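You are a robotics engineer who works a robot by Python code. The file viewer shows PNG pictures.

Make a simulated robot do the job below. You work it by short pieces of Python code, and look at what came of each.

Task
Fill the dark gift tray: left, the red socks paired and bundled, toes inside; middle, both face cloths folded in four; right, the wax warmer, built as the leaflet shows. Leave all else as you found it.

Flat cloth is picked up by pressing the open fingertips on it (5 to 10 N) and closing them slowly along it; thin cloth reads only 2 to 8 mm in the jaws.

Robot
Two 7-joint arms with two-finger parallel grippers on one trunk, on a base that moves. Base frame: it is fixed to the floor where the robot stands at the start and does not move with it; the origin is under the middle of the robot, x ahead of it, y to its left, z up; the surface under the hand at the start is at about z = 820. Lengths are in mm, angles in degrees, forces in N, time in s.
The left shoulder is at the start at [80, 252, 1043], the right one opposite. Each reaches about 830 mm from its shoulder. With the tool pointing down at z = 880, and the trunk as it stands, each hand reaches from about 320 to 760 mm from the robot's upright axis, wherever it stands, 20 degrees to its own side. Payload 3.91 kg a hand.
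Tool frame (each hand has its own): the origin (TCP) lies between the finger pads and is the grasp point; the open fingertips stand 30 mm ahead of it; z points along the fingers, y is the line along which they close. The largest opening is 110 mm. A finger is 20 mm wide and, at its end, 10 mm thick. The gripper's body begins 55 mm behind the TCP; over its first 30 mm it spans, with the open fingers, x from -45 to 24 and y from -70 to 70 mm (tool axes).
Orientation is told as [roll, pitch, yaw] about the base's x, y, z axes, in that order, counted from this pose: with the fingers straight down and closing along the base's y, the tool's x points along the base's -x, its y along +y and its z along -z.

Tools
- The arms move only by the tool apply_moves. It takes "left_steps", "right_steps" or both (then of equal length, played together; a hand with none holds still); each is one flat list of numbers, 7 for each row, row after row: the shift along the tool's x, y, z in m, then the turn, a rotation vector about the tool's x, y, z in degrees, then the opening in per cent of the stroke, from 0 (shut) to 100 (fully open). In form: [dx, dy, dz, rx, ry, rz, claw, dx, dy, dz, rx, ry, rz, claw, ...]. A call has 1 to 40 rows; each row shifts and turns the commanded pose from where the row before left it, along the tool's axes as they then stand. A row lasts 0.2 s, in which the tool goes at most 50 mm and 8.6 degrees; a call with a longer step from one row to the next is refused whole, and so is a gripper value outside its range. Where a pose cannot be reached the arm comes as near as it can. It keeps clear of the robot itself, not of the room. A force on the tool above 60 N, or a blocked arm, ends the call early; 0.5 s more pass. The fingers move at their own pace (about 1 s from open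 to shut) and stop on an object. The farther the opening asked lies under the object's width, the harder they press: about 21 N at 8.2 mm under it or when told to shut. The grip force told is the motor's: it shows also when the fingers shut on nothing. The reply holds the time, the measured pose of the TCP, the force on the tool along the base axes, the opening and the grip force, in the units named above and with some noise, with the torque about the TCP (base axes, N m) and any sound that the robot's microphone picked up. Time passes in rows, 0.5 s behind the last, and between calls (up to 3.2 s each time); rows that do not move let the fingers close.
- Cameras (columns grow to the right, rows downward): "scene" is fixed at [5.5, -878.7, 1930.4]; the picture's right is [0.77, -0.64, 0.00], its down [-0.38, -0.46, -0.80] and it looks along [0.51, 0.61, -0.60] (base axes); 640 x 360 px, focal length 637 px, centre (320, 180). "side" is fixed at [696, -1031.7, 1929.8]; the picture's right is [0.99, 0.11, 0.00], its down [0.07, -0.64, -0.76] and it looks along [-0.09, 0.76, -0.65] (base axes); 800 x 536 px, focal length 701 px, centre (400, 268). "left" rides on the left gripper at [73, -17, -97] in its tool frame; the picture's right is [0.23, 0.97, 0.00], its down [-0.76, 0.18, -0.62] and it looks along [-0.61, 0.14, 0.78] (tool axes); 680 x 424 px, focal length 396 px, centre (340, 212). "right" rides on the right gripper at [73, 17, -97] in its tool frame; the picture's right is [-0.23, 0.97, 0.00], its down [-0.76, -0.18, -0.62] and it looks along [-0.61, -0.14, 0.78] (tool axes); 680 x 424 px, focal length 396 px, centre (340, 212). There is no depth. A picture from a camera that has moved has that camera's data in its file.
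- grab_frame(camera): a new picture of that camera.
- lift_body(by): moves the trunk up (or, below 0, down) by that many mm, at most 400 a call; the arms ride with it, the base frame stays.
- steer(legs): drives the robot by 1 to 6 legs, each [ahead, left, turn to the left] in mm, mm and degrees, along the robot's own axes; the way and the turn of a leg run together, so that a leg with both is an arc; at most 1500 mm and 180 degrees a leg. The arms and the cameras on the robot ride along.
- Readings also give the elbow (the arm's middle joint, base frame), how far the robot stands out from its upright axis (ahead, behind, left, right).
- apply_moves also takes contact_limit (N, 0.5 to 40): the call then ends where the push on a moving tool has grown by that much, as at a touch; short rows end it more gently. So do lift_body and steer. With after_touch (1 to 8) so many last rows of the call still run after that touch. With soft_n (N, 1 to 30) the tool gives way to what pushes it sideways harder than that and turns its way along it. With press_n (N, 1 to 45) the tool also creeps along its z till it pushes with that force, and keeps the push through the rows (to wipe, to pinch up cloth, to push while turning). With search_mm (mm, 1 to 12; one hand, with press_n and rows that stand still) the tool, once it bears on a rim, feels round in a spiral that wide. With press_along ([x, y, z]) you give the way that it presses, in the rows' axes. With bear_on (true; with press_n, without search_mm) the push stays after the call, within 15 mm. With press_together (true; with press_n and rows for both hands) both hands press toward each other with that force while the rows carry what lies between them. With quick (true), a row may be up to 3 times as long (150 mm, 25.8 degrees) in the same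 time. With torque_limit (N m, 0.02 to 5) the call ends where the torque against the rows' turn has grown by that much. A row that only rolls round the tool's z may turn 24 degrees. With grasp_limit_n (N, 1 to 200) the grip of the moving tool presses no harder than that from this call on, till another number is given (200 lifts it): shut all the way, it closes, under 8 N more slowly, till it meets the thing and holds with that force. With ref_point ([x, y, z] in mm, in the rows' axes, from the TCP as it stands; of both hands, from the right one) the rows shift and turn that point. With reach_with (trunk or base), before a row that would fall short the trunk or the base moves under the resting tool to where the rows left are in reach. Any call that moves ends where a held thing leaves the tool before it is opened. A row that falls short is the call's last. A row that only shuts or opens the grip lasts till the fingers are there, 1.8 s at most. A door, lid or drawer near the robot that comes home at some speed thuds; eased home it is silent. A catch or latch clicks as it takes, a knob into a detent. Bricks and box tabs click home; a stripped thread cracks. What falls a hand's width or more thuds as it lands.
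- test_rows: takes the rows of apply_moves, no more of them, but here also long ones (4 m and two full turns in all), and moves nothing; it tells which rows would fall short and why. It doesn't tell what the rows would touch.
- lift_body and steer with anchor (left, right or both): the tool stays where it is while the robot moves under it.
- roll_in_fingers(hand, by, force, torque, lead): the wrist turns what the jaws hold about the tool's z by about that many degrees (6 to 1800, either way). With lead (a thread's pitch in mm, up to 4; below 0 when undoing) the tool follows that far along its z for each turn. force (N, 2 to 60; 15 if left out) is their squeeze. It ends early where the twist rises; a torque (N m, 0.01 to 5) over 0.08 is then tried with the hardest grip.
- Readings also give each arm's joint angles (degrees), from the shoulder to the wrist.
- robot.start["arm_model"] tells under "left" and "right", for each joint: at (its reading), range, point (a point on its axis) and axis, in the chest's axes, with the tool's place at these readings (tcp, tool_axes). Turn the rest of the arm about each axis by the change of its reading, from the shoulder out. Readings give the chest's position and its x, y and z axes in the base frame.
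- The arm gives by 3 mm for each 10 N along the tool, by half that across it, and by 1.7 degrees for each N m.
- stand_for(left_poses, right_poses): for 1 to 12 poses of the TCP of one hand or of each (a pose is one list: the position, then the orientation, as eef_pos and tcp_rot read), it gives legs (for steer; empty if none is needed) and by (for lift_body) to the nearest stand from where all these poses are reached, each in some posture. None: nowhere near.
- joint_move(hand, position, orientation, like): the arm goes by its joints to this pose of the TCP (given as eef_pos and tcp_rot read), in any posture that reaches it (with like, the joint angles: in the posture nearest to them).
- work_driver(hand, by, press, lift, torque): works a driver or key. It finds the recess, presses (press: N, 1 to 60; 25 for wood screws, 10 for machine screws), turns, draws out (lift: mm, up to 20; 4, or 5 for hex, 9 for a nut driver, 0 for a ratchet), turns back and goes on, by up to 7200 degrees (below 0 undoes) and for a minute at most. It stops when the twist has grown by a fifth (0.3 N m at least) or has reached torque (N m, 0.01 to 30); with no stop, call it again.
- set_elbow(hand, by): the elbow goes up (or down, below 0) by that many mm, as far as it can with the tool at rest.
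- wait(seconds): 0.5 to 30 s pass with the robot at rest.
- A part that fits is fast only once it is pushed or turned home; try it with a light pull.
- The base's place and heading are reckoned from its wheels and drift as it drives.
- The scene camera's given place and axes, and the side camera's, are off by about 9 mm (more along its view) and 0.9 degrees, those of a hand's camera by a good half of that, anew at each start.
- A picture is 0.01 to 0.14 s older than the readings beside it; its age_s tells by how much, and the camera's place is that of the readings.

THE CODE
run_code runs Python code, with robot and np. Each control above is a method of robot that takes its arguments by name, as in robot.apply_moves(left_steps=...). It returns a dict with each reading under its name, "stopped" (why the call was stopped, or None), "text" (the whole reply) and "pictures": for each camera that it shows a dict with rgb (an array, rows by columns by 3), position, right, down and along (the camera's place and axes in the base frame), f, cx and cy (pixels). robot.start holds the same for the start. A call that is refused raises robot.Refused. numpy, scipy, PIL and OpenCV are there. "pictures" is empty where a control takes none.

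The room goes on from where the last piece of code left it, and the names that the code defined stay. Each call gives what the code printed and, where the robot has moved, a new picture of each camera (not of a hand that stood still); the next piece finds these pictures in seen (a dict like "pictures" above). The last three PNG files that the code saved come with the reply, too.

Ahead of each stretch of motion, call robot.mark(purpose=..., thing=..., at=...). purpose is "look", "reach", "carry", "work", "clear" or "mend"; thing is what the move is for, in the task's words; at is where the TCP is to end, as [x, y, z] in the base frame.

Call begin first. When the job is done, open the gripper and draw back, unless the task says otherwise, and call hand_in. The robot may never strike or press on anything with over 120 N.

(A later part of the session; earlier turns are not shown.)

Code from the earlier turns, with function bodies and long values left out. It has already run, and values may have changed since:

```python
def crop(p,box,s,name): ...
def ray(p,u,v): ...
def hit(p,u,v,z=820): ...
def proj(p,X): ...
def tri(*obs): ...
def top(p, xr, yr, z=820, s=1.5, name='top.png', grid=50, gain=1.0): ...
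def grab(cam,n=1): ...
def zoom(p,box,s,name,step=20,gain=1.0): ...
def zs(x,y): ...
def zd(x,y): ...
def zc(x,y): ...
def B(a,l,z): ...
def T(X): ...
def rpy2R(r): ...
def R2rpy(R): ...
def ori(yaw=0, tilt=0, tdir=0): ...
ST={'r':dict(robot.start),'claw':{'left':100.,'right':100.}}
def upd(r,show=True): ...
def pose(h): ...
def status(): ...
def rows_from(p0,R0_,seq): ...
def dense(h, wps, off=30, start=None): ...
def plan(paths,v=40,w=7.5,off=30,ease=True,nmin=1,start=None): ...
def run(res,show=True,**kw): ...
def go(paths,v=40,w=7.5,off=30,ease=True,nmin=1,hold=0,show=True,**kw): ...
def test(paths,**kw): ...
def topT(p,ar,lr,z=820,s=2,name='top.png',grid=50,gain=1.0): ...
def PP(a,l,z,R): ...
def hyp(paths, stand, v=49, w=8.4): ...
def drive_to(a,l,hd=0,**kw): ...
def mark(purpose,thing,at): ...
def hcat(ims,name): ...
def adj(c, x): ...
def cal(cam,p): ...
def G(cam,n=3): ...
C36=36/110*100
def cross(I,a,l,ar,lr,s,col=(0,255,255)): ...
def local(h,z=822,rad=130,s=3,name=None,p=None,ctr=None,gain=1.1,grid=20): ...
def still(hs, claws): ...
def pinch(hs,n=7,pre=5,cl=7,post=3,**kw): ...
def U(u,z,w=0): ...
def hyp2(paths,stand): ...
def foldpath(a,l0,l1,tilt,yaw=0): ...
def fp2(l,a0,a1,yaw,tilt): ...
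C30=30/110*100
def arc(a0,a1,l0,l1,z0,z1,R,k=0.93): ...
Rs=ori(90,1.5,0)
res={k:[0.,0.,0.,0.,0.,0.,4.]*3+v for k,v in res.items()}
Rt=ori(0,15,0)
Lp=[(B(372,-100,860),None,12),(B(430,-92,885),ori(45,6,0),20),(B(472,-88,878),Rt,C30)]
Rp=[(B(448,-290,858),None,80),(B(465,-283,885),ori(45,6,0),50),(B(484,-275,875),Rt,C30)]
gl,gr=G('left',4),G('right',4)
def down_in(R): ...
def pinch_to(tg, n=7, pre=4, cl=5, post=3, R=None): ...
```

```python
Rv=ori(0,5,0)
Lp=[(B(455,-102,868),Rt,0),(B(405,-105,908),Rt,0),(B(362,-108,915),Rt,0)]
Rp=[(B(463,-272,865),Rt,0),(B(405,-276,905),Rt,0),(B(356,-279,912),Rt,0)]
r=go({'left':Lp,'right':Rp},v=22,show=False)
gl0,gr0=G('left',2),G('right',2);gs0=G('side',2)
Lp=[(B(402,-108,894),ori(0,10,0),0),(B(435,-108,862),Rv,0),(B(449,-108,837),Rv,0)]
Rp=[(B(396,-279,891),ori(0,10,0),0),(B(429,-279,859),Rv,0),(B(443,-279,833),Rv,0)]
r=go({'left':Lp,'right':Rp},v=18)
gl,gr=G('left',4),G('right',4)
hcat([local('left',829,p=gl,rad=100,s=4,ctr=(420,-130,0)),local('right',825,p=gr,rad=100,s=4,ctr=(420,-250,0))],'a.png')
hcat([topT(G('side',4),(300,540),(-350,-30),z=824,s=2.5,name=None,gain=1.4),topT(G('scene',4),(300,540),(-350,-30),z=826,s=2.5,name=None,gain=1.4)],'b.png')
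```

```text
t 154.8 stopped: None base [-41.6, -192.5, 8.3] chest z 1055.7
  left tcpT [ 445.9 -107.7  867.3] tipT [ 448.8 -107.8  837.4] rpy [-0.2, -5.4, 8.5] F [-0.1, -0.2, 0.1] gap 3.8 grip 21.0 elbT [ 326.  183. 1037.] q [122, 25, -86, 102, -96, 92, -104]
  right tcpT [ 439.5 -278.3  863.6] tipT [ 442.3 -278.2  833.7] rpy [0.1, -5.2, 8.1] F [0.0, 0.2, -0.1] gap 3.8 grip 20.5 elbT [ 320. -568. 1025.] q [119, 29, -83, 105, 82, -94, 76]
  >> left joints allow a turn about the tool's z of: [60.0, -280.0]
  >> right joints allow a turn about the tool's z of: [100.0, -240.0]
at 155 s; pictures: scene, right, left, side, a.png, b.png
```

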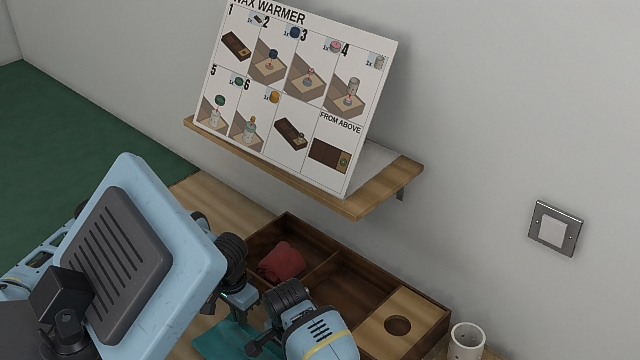

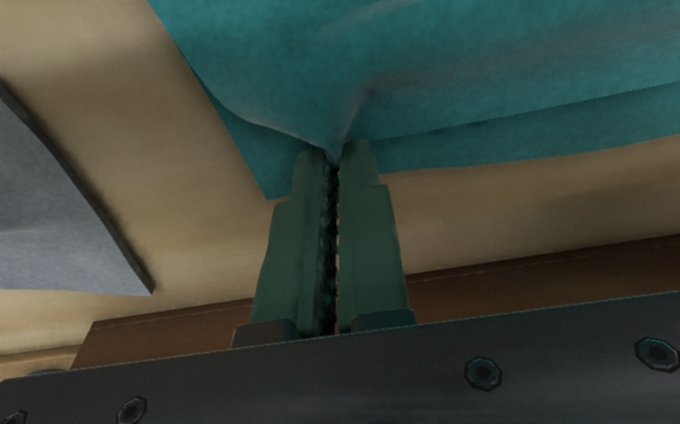

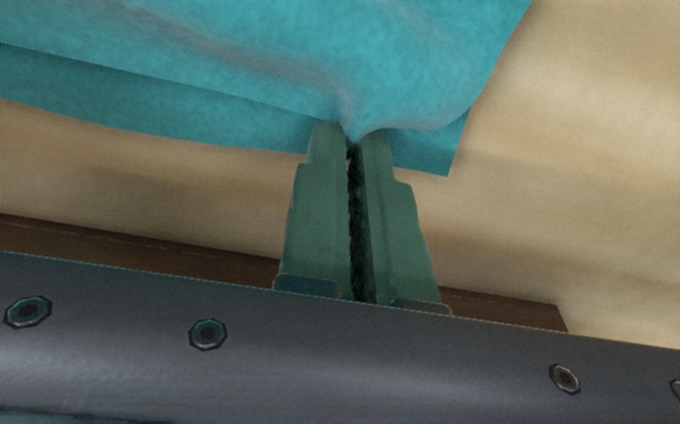

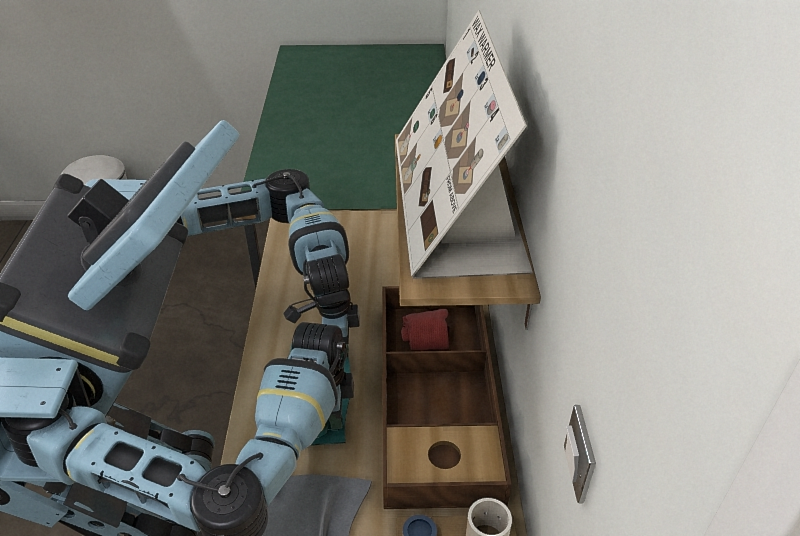

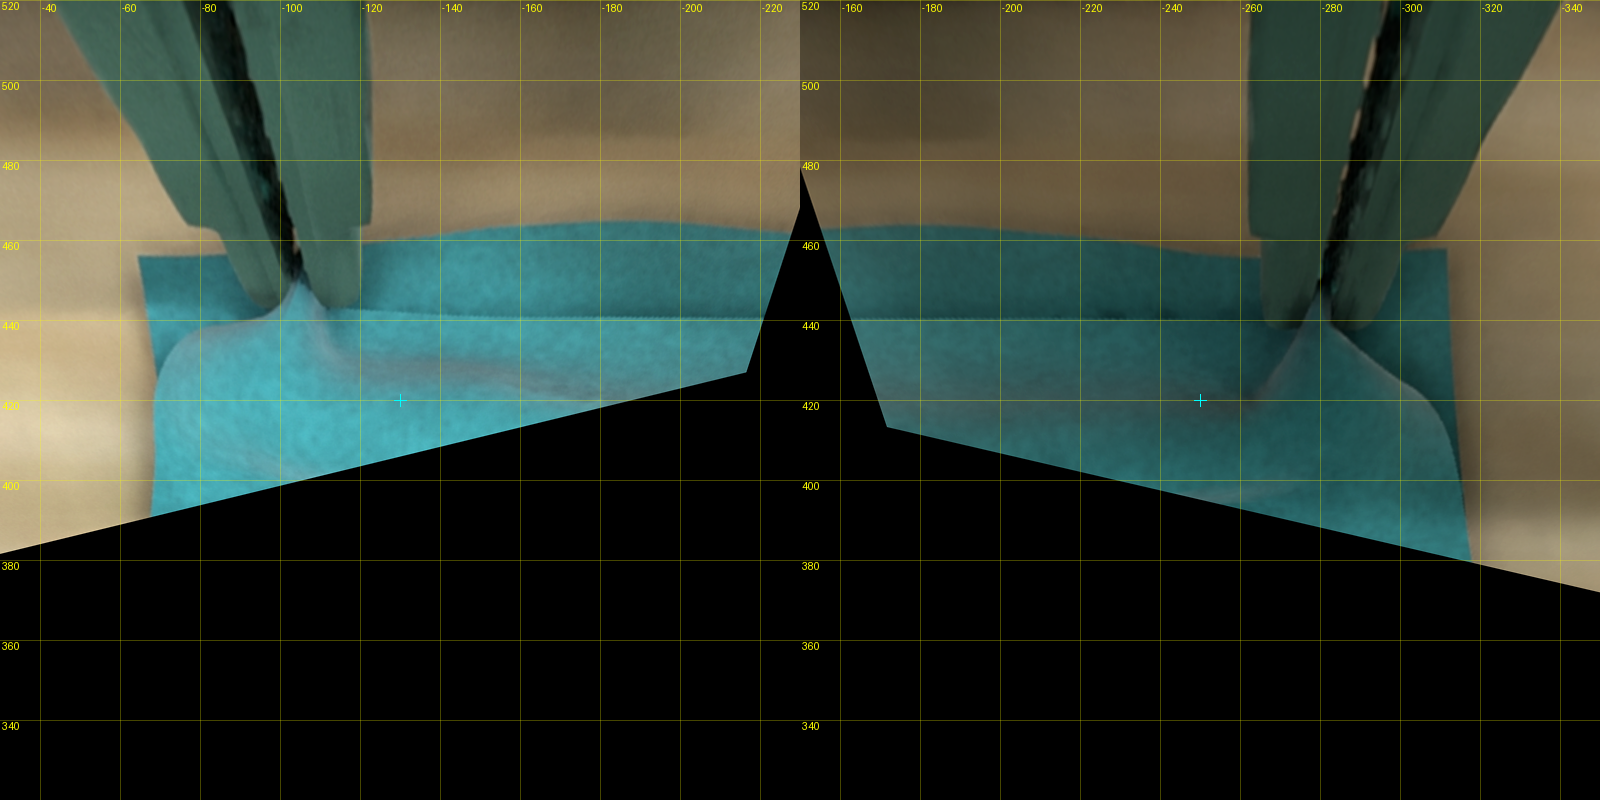

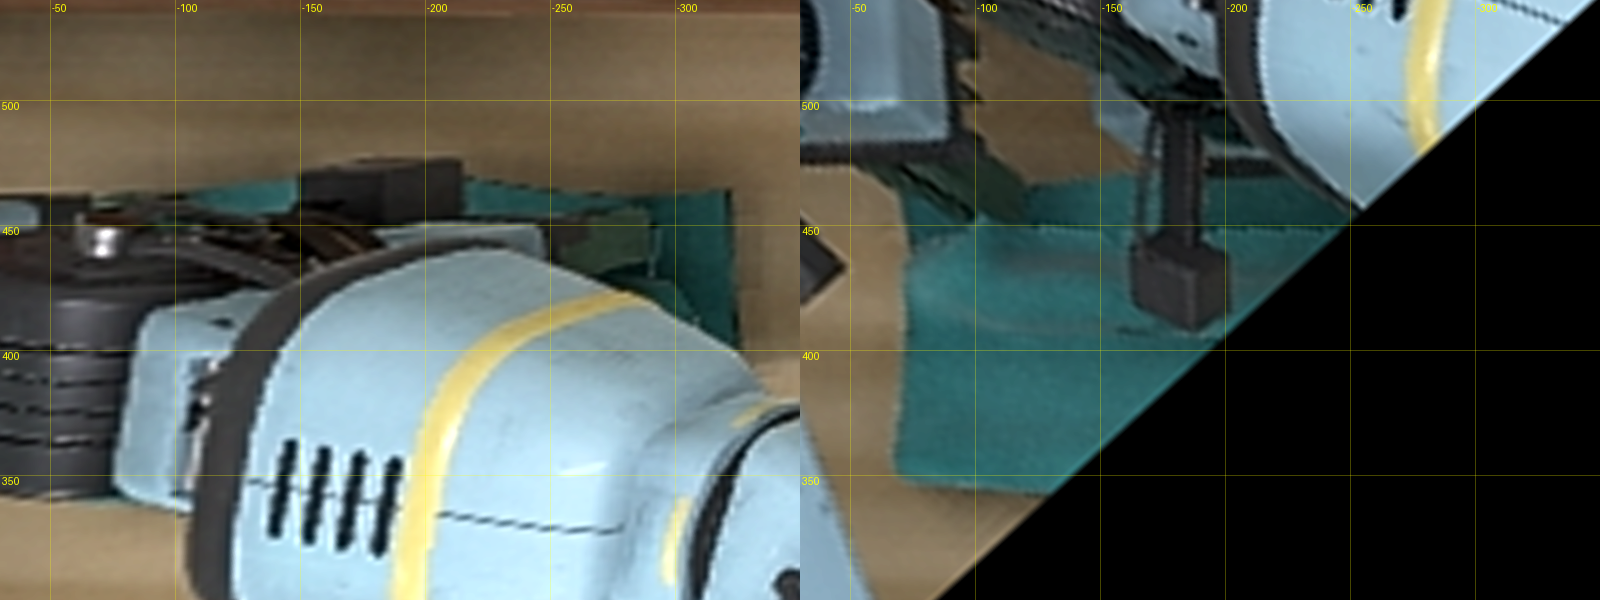

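```python
r=go({'left':[(B(460,-107,836),Rv,0),(B(461,-107,833),Rv,0)],'right':[(B(456,-278,832),Rv,0),(B(457,-278,828.5),Rv,0)]},v=6,ease=False,show=False)
mark('clear','face cloths',B(440,-60,930))
r=run(plan({'left':[(B(461,-92,833),Rv,C36)],'right':[(B(457,-293,828.5),Rv,C36)]},v=4,ease=False))
r=go({'left':[(B(461,-90,860),Rv,C36),(B(430,-60,910),ori(0),C36)],'right':[(B(457,-293,856),Rv,C36),(B(415,-270,905),ori(0),C36)]},v=28)
gl,gr=G('left',4),G('right',4)
hcat([local('left',829,p=gl,rad=100,s=4,ctr=(420,-130,0)),local('right',825,p=gr,rad=100,s=4,ctr=(420,-250,0))],'a.png')
hcat([topT(G('side',4),(300,540),(-350,-30),z=824,s=2.5,name=None,gain=1.4),topT(G('scene',4),(300,540),(-350,-30),z=826,s=2.5,name=None,gain=1.4)],'b.png')
```

```text
t 157.0 stopped: None base [-41.6, -192.5, 8.3] chest z 1055.7
  left tcpT [458.5 -91.2 863. ] tipT [460.9 -91.3 833.1] rpy [-0.1, -4.7, 7.9] F [0.1, -0.4, 0.0] gap 35.8 grip 0.3 elbT [ 322.  193. 1039.] q [122, 27, -87, 100, -95, 91, -108]
  right tcpT [ 454.8 -292.6  858.3] tipT [ 457.3 -292.7  828.4] rpy [-0.1, -4.8, 8.0] F [0.1, 0.2, 0.3] gap 35.8 grip 0.2 elbT [ 317. -575. 1022.] q [118, 30, -83, 102, 82, -94, 72]
  >> left joints allow a turn about the tool's z of: [60.0, -280.0]
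  >> right joints allow a turn about the tool's z of: [100.0, -240.0]
t 158.4 stopped: None base [-41.6, -192.5, 8.3] chest z 1056.4
  left tcpT [429.7 -59.3 940.1] tipT [429.8 -59.3 910.1] rpy [-0.1, -0.1, 7.8] F [0.3, 0.1, -0.2] gap 35.8 grip 0.1 elbT [ 308.  219. 1073.] q [128, 32, -81, 103, -84, 100, -108]
  right tcpT [ 415.1 -270.2  935. ] tipT [ 415.1 -270.3  905. ] rpy [-0.1, 0.1, 8.1] F [0.3, -0.2, -0.2] gap 35.8 grip 0.1 elbT [ 324. -558. 1066.] q [126, 27, -80, 104, 95, -101, 78]
  >> left joints allow a turn about the tool's z of: [60.0, -280.0]
  >> right joints allow a turn about the tool's z of: [90.0, -250.0]
at 158 s; pictures: scene, right, left, side, a.png, b.png
```

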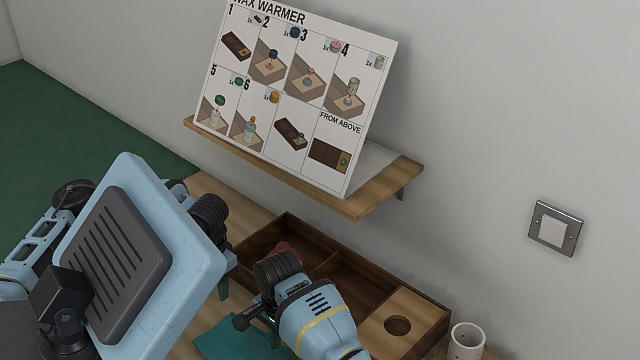

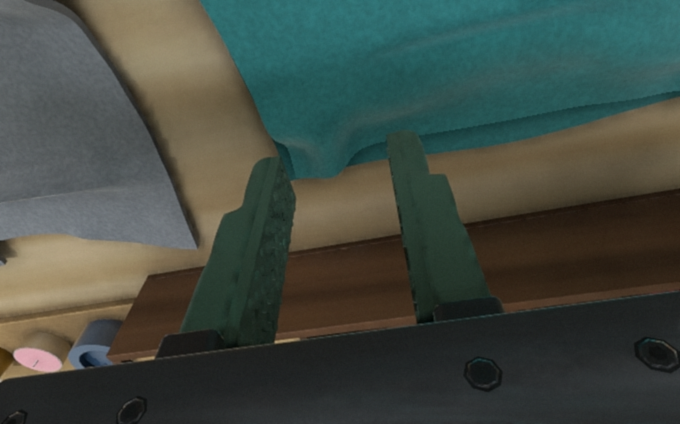

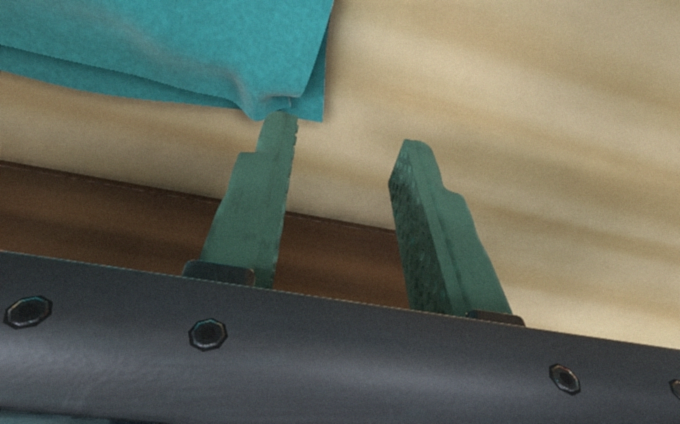

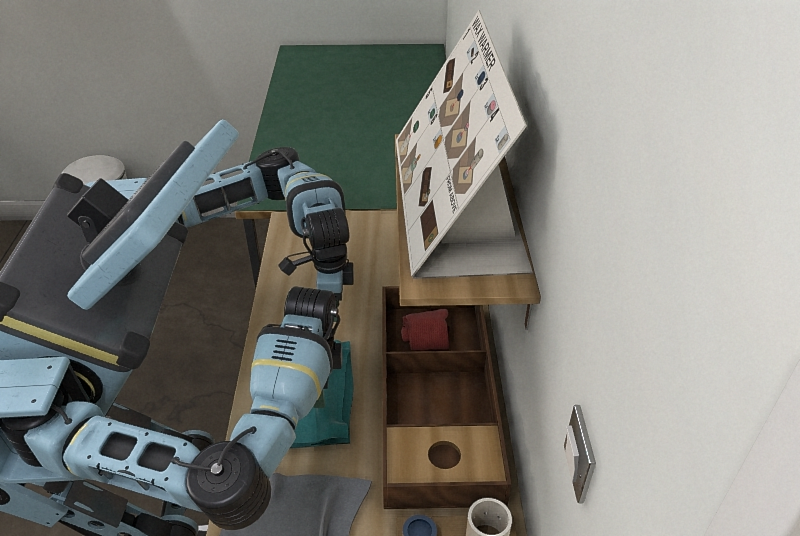

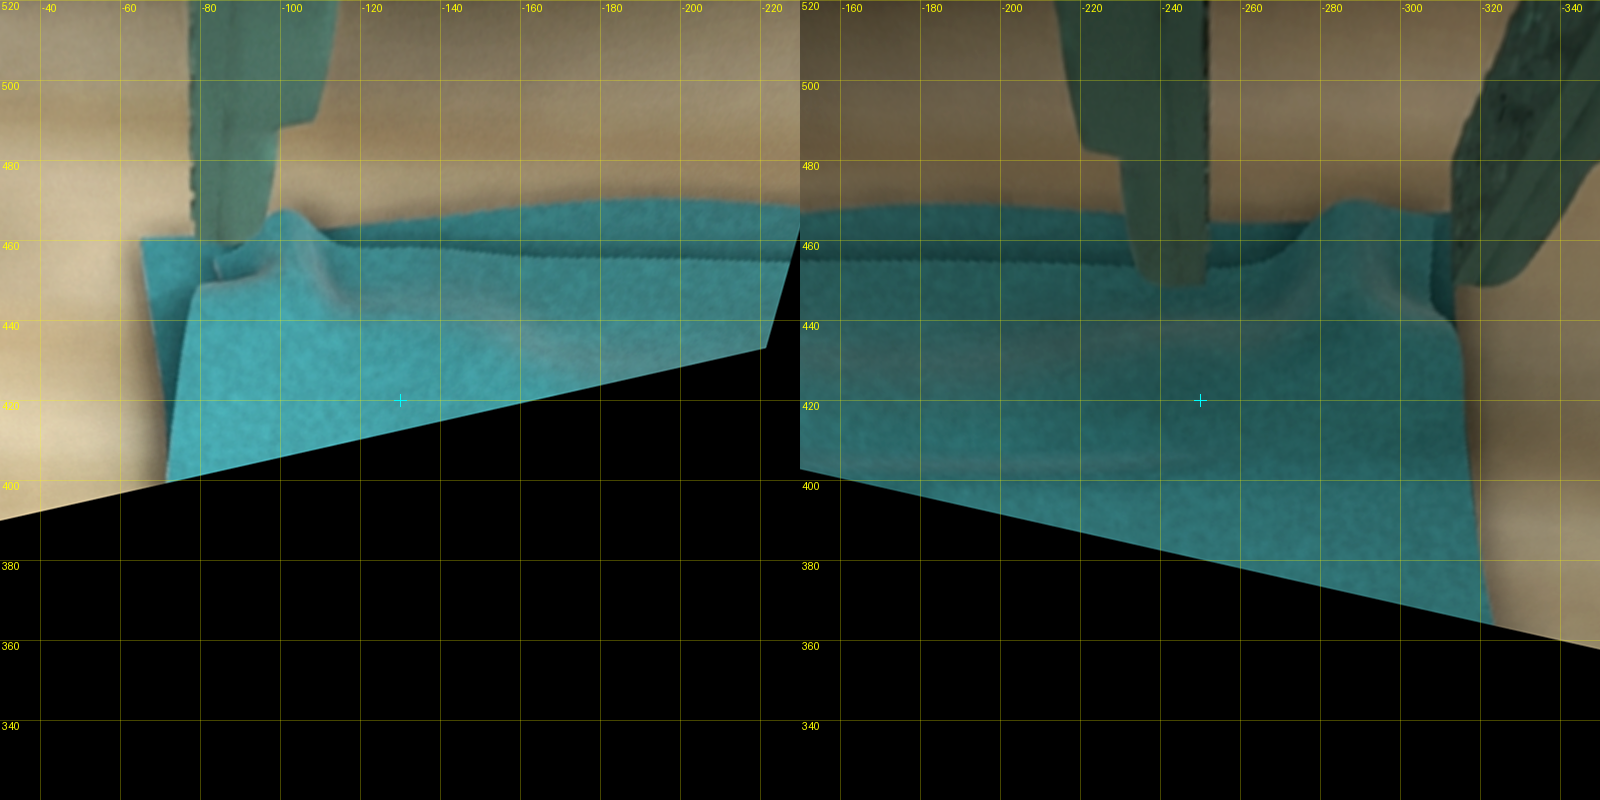

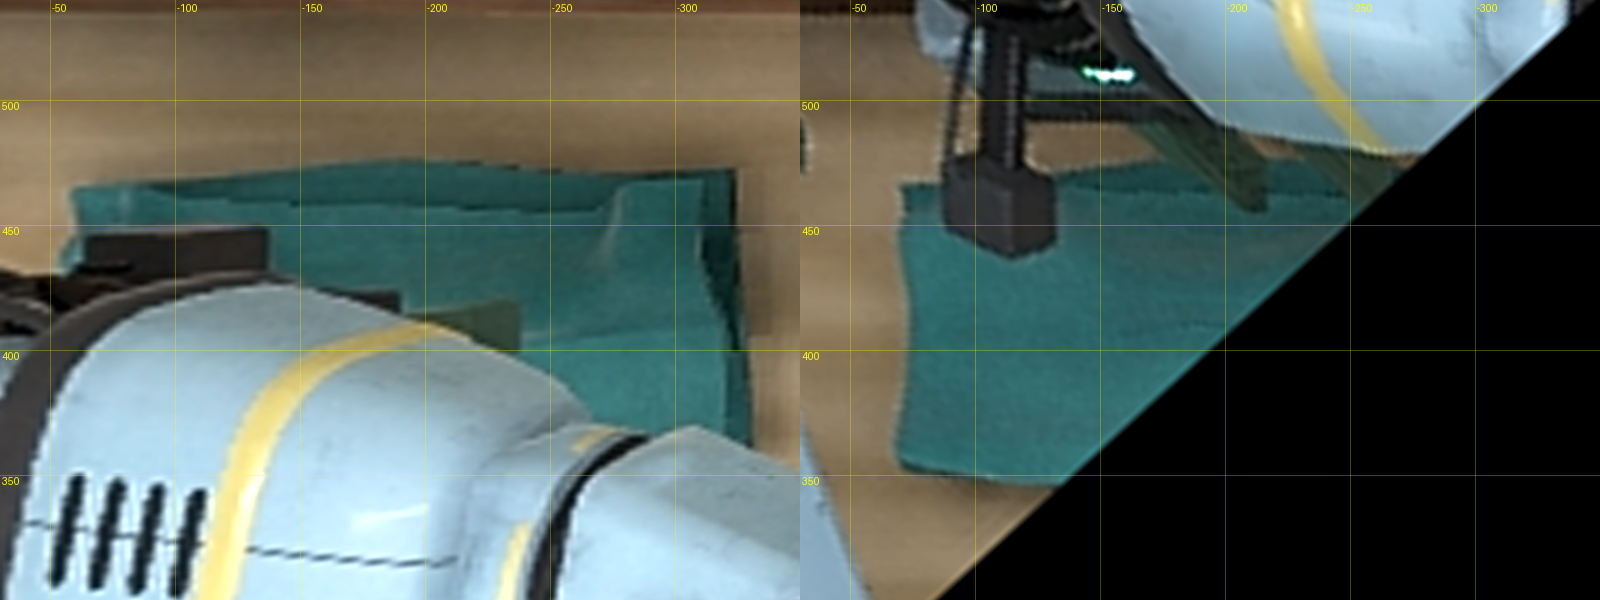

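```python
C40=40/110*100
mark('reach','face cloths',B(405,-189,858))
r=go({'left':[(B(420,0,915),ori(0),C36),(B(400,40,920),ori(0),C36)],'right':[(B(408,-215,895),ori(0),C40),(B(406,-189,868),ori(0),C40)]},v=28)
gr=G('right',4)
hcat([local('right',826,p=gr,rad=150,s=2.7,ctr=(420,-190,0)),topT(G('side',4),(290,540),(-350,-30),z=824,s=2.5,name=None,gain=1.4)],'a.png')
```

```text
t 160.0 stopped: None base [-41.6, -192.5, 8.3] chest z 1056.4
  left tcpT [399.4  39.2 949.5] tipT [399.5  39.1 919.5] rpy [-0.2, -0.2, 8.3] F [0.2, 0.1, -0.6] gap 35.8 grip 0.0 elbT [ 251.  301. 1068.] q [127, 49, -78, 114, -82, 102, -114]
  right tcpT [ 406.4 -188.8  897.1] tipT [ 406.4 -188.7  867.1] rpy [0.2, 0.0, 7.6] F [0.4, -0.5, 0.2] gap 38.7 grip 0.1 elbT [ 344. -489. 1047.] q [123, 14, -82, 98, 91, -97, 84]
  >> left joints allow a turn about the tool's z of: [60.0, -290.0]
  >> right joints allow a turn about the tool's z of: [90.0, -250.0]
at 160 s; pictures: scene, right, left, side, a.png
```

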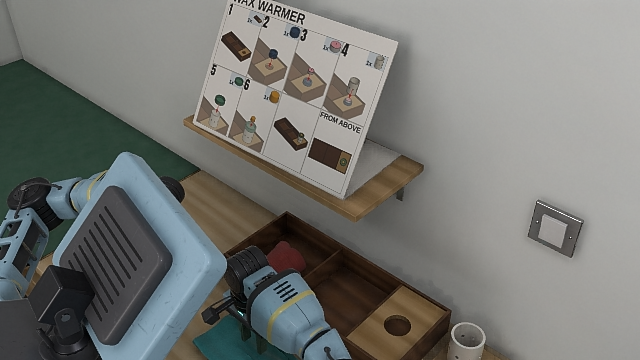

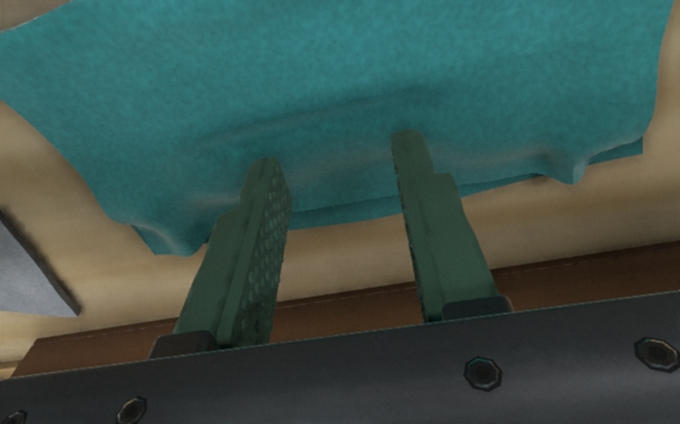

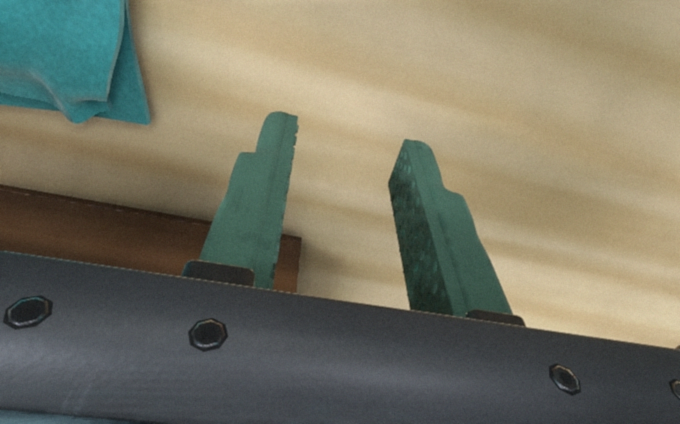

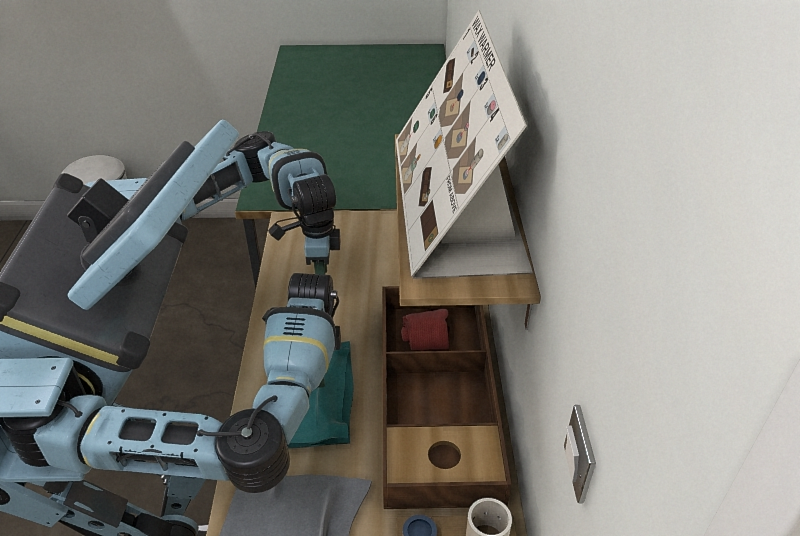

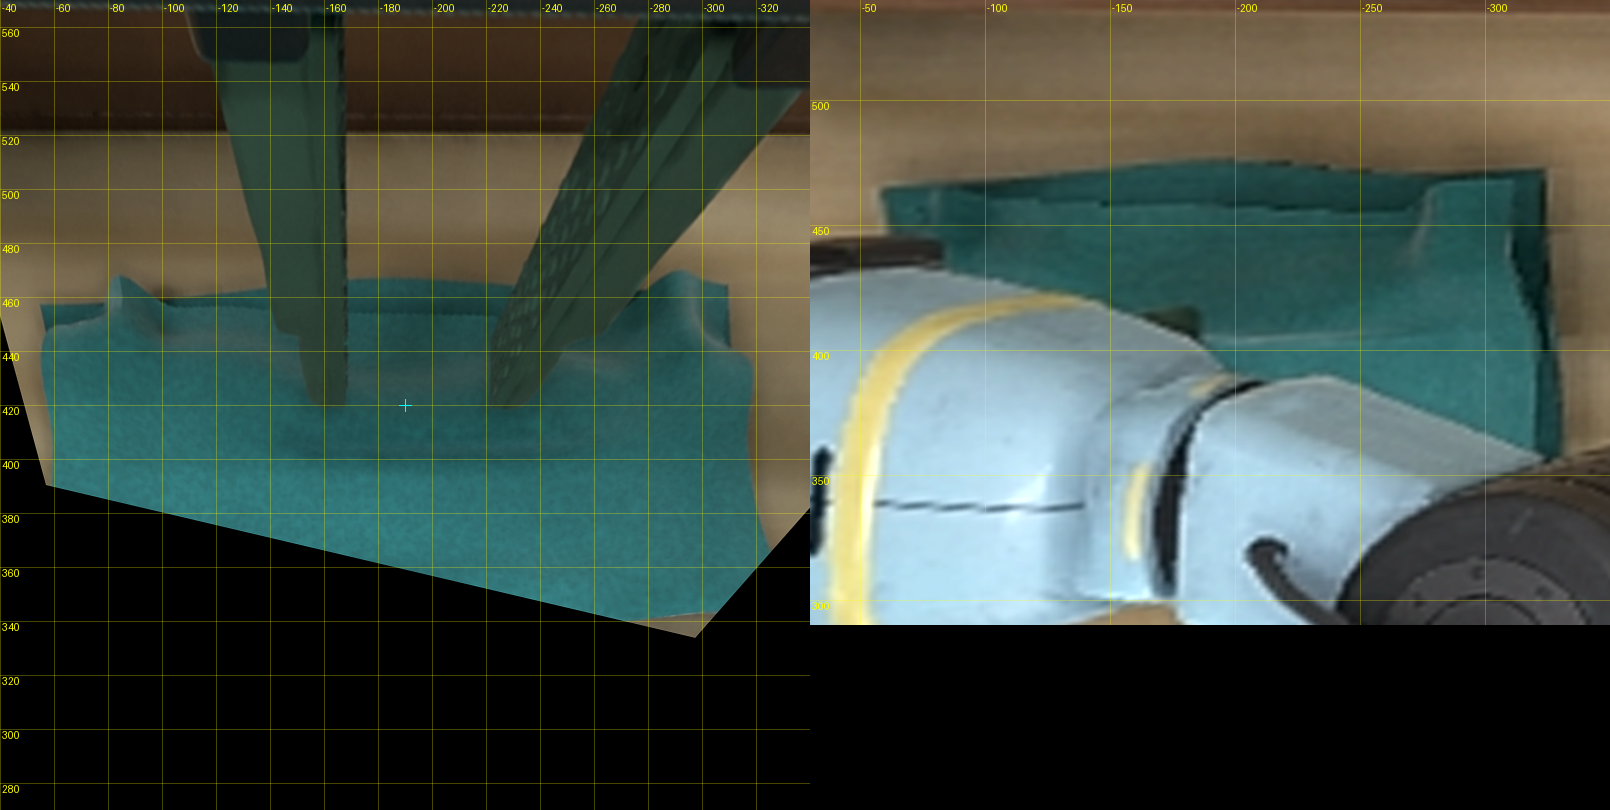

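```python
r=go({'right':[(B(407,-187.5,831),ori(0),C40)]},v=18,show=False)
r=pinch_to({'right':(0,0,0)},n=8,pre=5,cl=4,post=2)
```

```text
t 164.5 stopped: None base [-41.6, -192.5, 8.3] chest z 1056.4
  left tcpT [399.2  39.3 950. ] tipT [399.2  39.3 920. ] rpy [-0.1, -0.1, 8.3] F [0.3, 0.2, -0.4] gap 35.8 grip 0.1 elbT [ 251.  301. 1068.] q [127, 49, -78, 114, -81, 102, -114]
  right tcpT [ 406.9 -187.3  856.1] tipT [ 406.8 -187.3  826.1] rpy [0.0, 0.2, 8.1] F [-0.6, 0.3, 6.7] gap 9.0 grip 12.7 elbT [ 343. -489. 1027.] q [120, 14, -86, 98, 87, -94, 83]
  >> right joints allow a turn about the tool's z of: [90.0, -250.0]
at 165 s; pictures: scene, right, side
```

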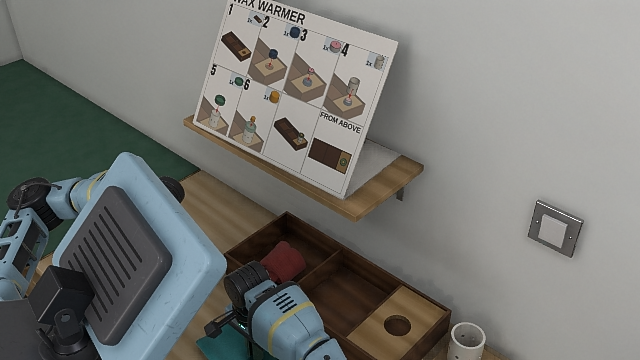

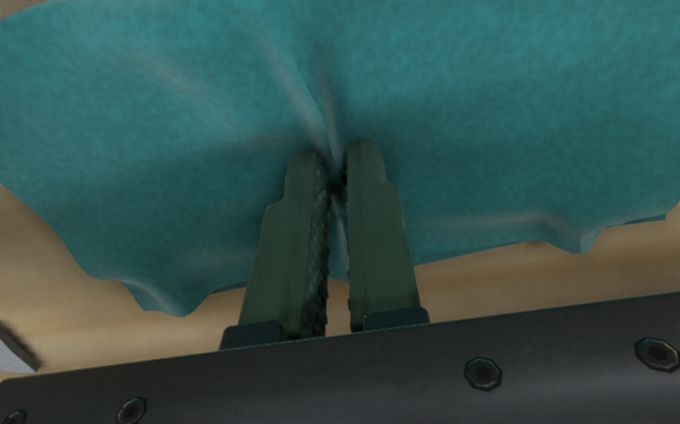

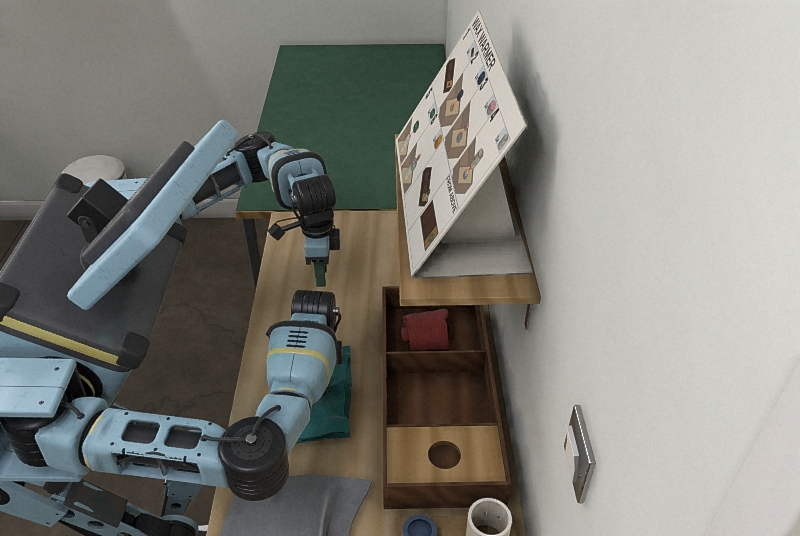

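```python
mark('carry','face cloths',B(590,-235,872))
r=go({'right':[(B(407,-187.5,900),ori(0),0),(B(410,-190,975),ori(0),0)]},v=22)
hcat([zoom(G('side',4),(250,300,400,460),5,None,0,1.5),zoom(G('scene',4),(190,260,340,360),5,None,0,1.5)],'a.png')
zoom(G('left',3),(0,0,400,300),3,'b.png',0,1.2)
```

```text
t 166.7 stopped: None base [-41.6, -192.5, 8.3] chest z 1055.8
  left tcpT [399.7  39.1 950. ] tipT [399.8  39.1 920. ] rpy [-0.1, -0.1, 8.3] F [-0.1, 0.1, -0.4] gap 35.8 grip 0.0 elbT [ 251.  301. 1068.] q [127, 49, -78, 114, -81, 103, -114]
  right tcpT [ 409.1 -189.6 1002.1] tipT [ 409.2 -189.8  972.1] rpy [-0.4, -0.2, 8.1] F [-0.1, -0.5, -0.8] gap 8.3 grip 12.0 elbT [ 333. -482. 1133.] q [138, 13, -83, 92, 105, -100, 81]
  >> right joints allow a turn about the tool's z of: [110.0, -250.0]
at 168 s; pictures: scene, right, side, a.png, b.png
```

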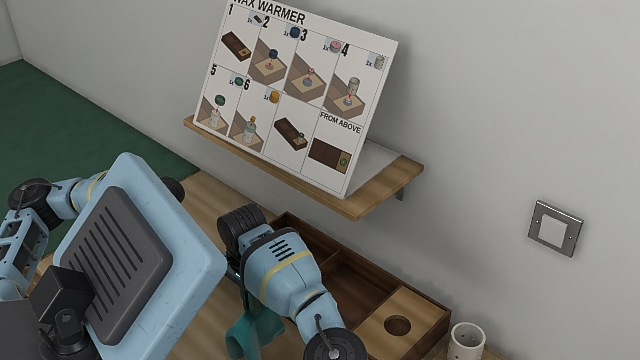

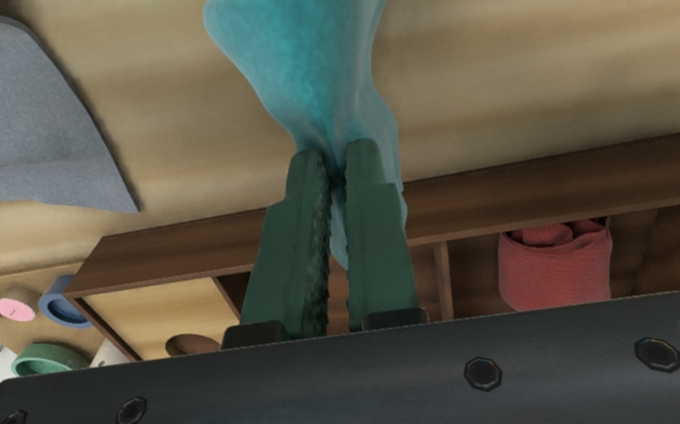

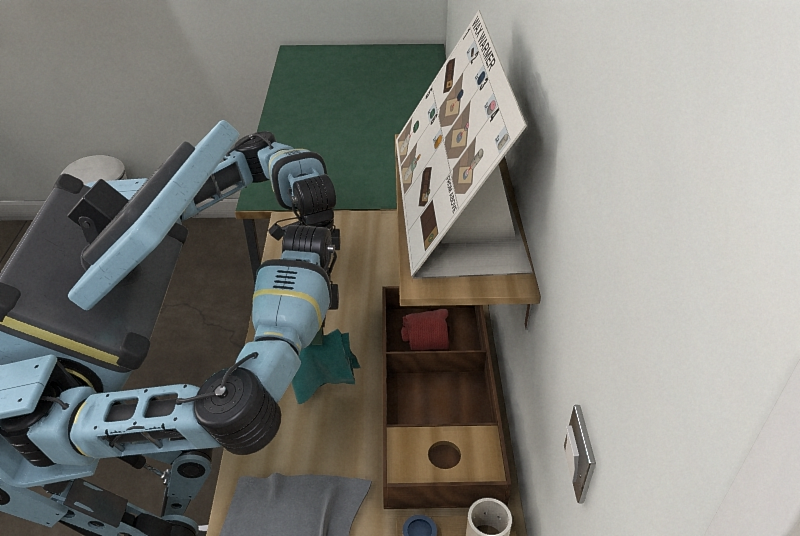

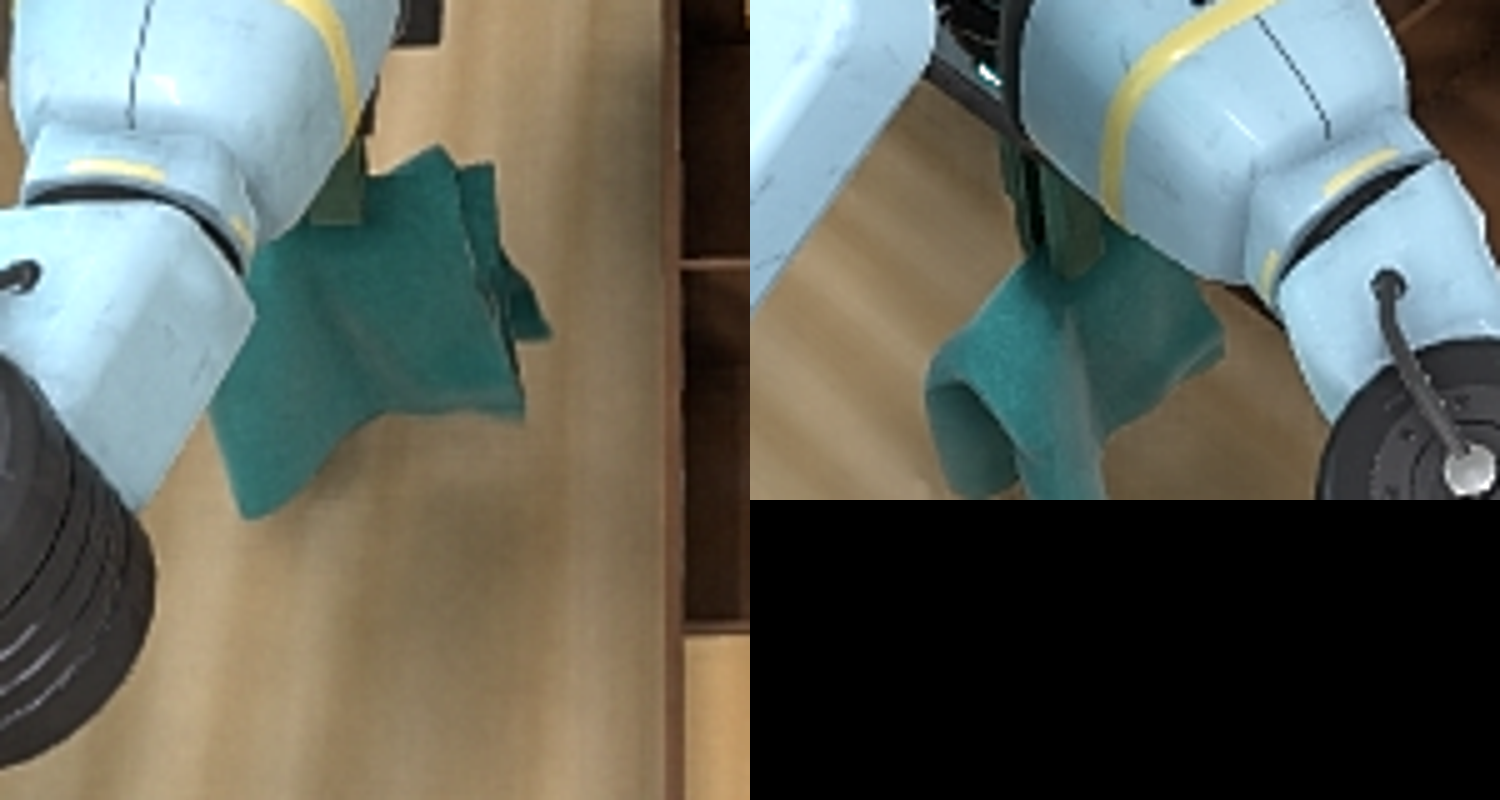

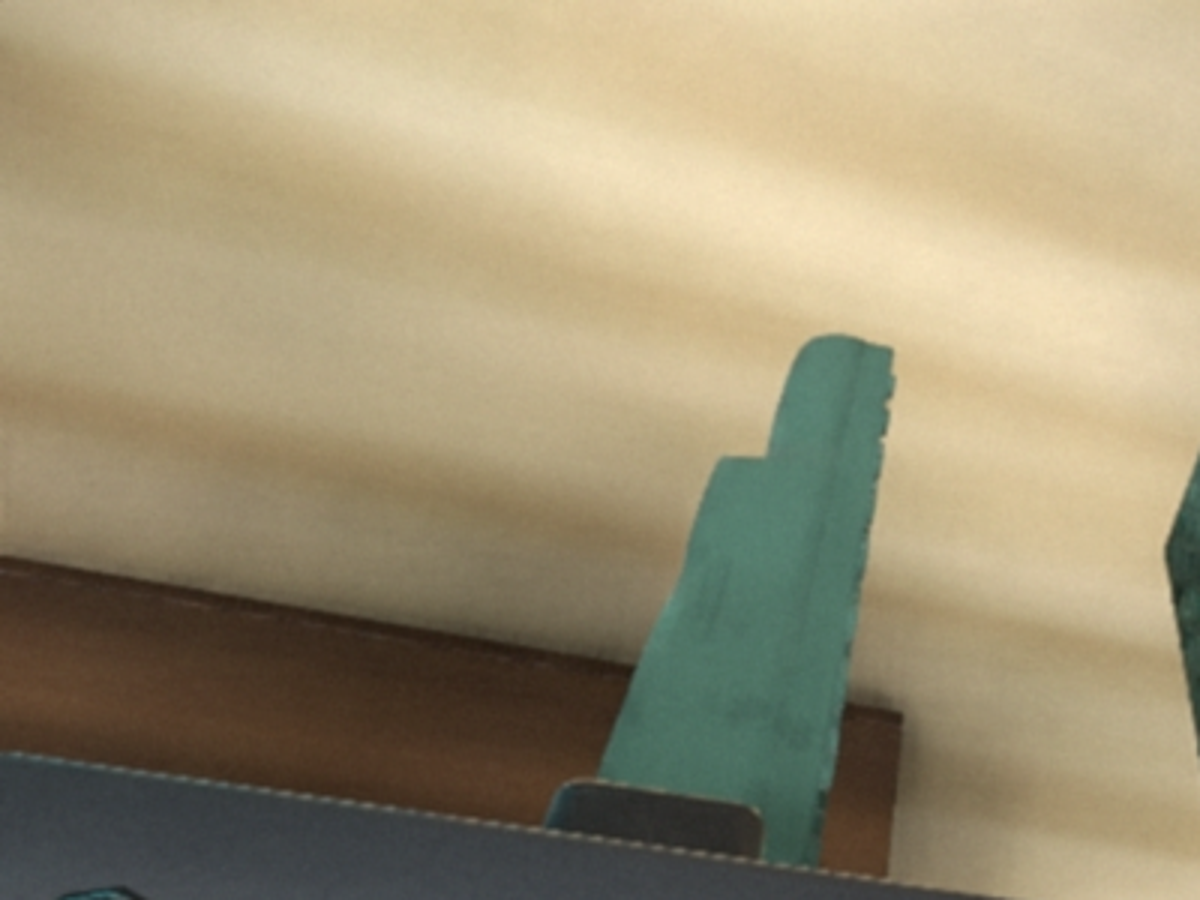

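```python
Rp=[(B(450,-205,1005),ori(35,18,0),0),(B(510,-228,1018),ori(75,42,0),0),(B(560,-235,1018),ori(90,52,0),0)]
test({'right':Rp+[(B(630,-235,1010),ori(90,58,0),0),(B(700,-235,965),ori(90,55,0),0),(B(680,-235,925),ori(90,50,0),0),(B(602,-235,846),ori(90,28,0),0)]})
r=go({'right':Rp},v=25,w=7)
hcat([zoom(G('side',4),(300,270,480,460),4.5,None,0,1.6),zoom(G('scene',4),(220,210,400,360),4.5,None,0,1.6)],'a.png')
```

```text
every row is in reach
t 171.9 stopped: None base [-41.6, -192.5, 8.3] chest z 1056.7
  left tcpT [399.7  39.1 949.7] tipT [399.8  39.1 919.7] rpy [-0.1, -0.1, 8.3] F [0.0, 0.2, -0.1] gap 35.8 grip 0.0 elbT [ 251.  301. 1068.] q [127, 49, -78, 114, -81, 102, -114]
  right tcpT [ 536.9 -236.  1035.9] tipT [ 560.6 -236.  1017.5] rpy [-52.2, -0.1, 98.0] F [-0.1, 0.9, -0.1] gap 7.4 grip 9.5 elbT [ 313. -536. 1156.] q [144, 23, -96, 105, 57, -82, -3]
  >> right joints allow a turn about the tool's z of: [240.0, -180.0]
at 173 s; pictures: scene, right, side, a.png
```

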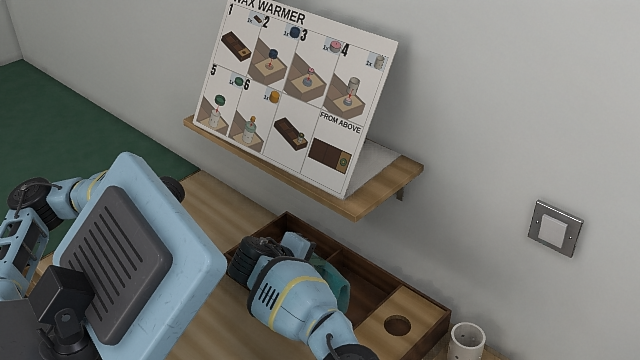

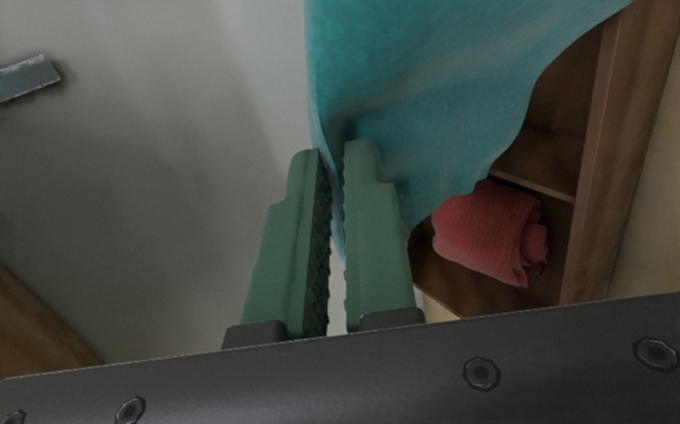

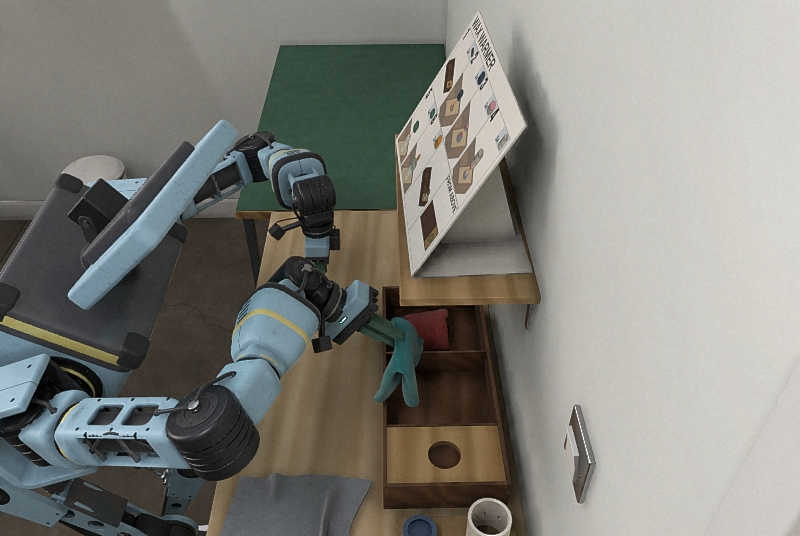

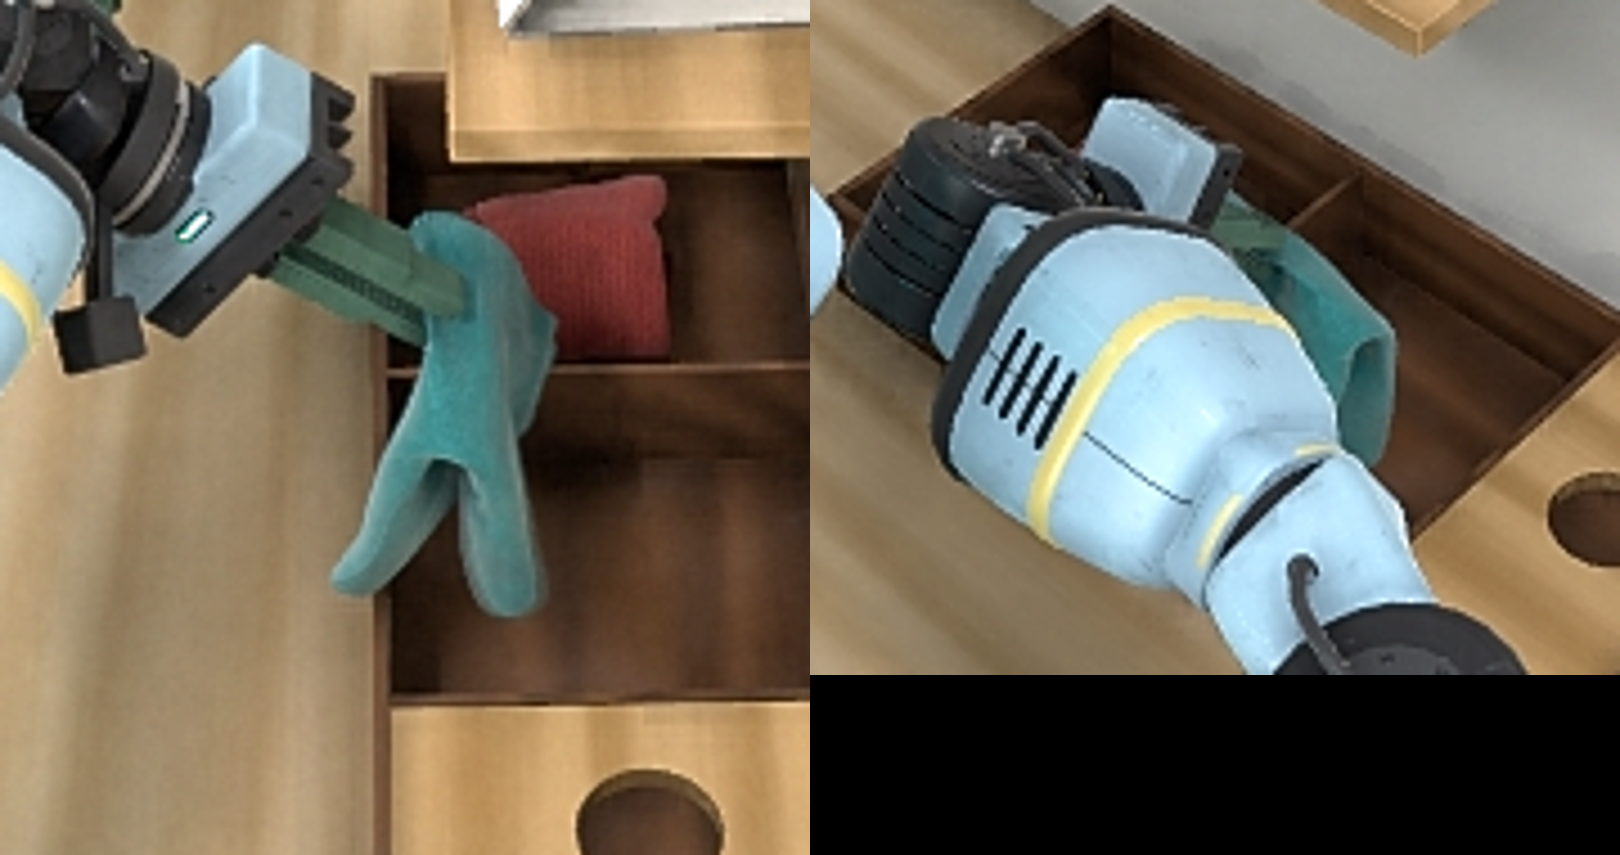

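```python
LAY=[(B(492,-235,985),ori(90,30,0),0),(B(500,-235,940),ori(90,18,0),0),(B(545,-235,917),ori(90,22,0),0),(B(600,-235,903),ori(90,28,0),0),(B(645,-235,890),ori(90,19,0),0),(B(675,-235,868),ori(90,9,0),0),(B(692,-235,845),ori(90,2,0),0)]
for s in [(-68,-185,0),(-20,-185,0),(0,-185,0),(15,-185,0),(0,-130,0),(-15,-100,0)]:
    hyp2({'right':LAY},s)
print(robot.stand_for(right_poses=[[float(x) for x in q-30*Q[:,2]]+[float(x) for x in R2rpy(Q)] for q,Q,c in LAY])['text'])
```

```text
(-68, -185, 0) right hand would fall short: row 6, 7 (row 6: the arm is stretched; short by 12.0 mm and 2.0 degrees; no clear posture reaches the last pose from here; it does with the base 200.0 mm ahead and 0.0 to the left; with reach_with the robot looks for a place from which the rows are in reach)
(-20, -185, 0) right hand would fall short: row 7 (row 7: the arm is stretched; short by 10.0 mm and 2.0 degrees; no clear posture reaches the last pose from here; it does with the base 100.0 mm ahead and 0.0 to the left; it does with the tool turned by [4.0, -30.0, 0.0] degrees about the base axes; with reach_with the robot looks for a place from which the rows are in reach)
(0, -185, 0) every row is in reach
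(15, -185, 0) every row is in reach
(0, -130, 0) every row is in reach
(-15, -100, 0) every row is in reach
legs: [[75.0, 75.0, 0.0], [0.0, 0.0, 15.0]]
by: 0.0
at 174 s; pictures: scene, side
```

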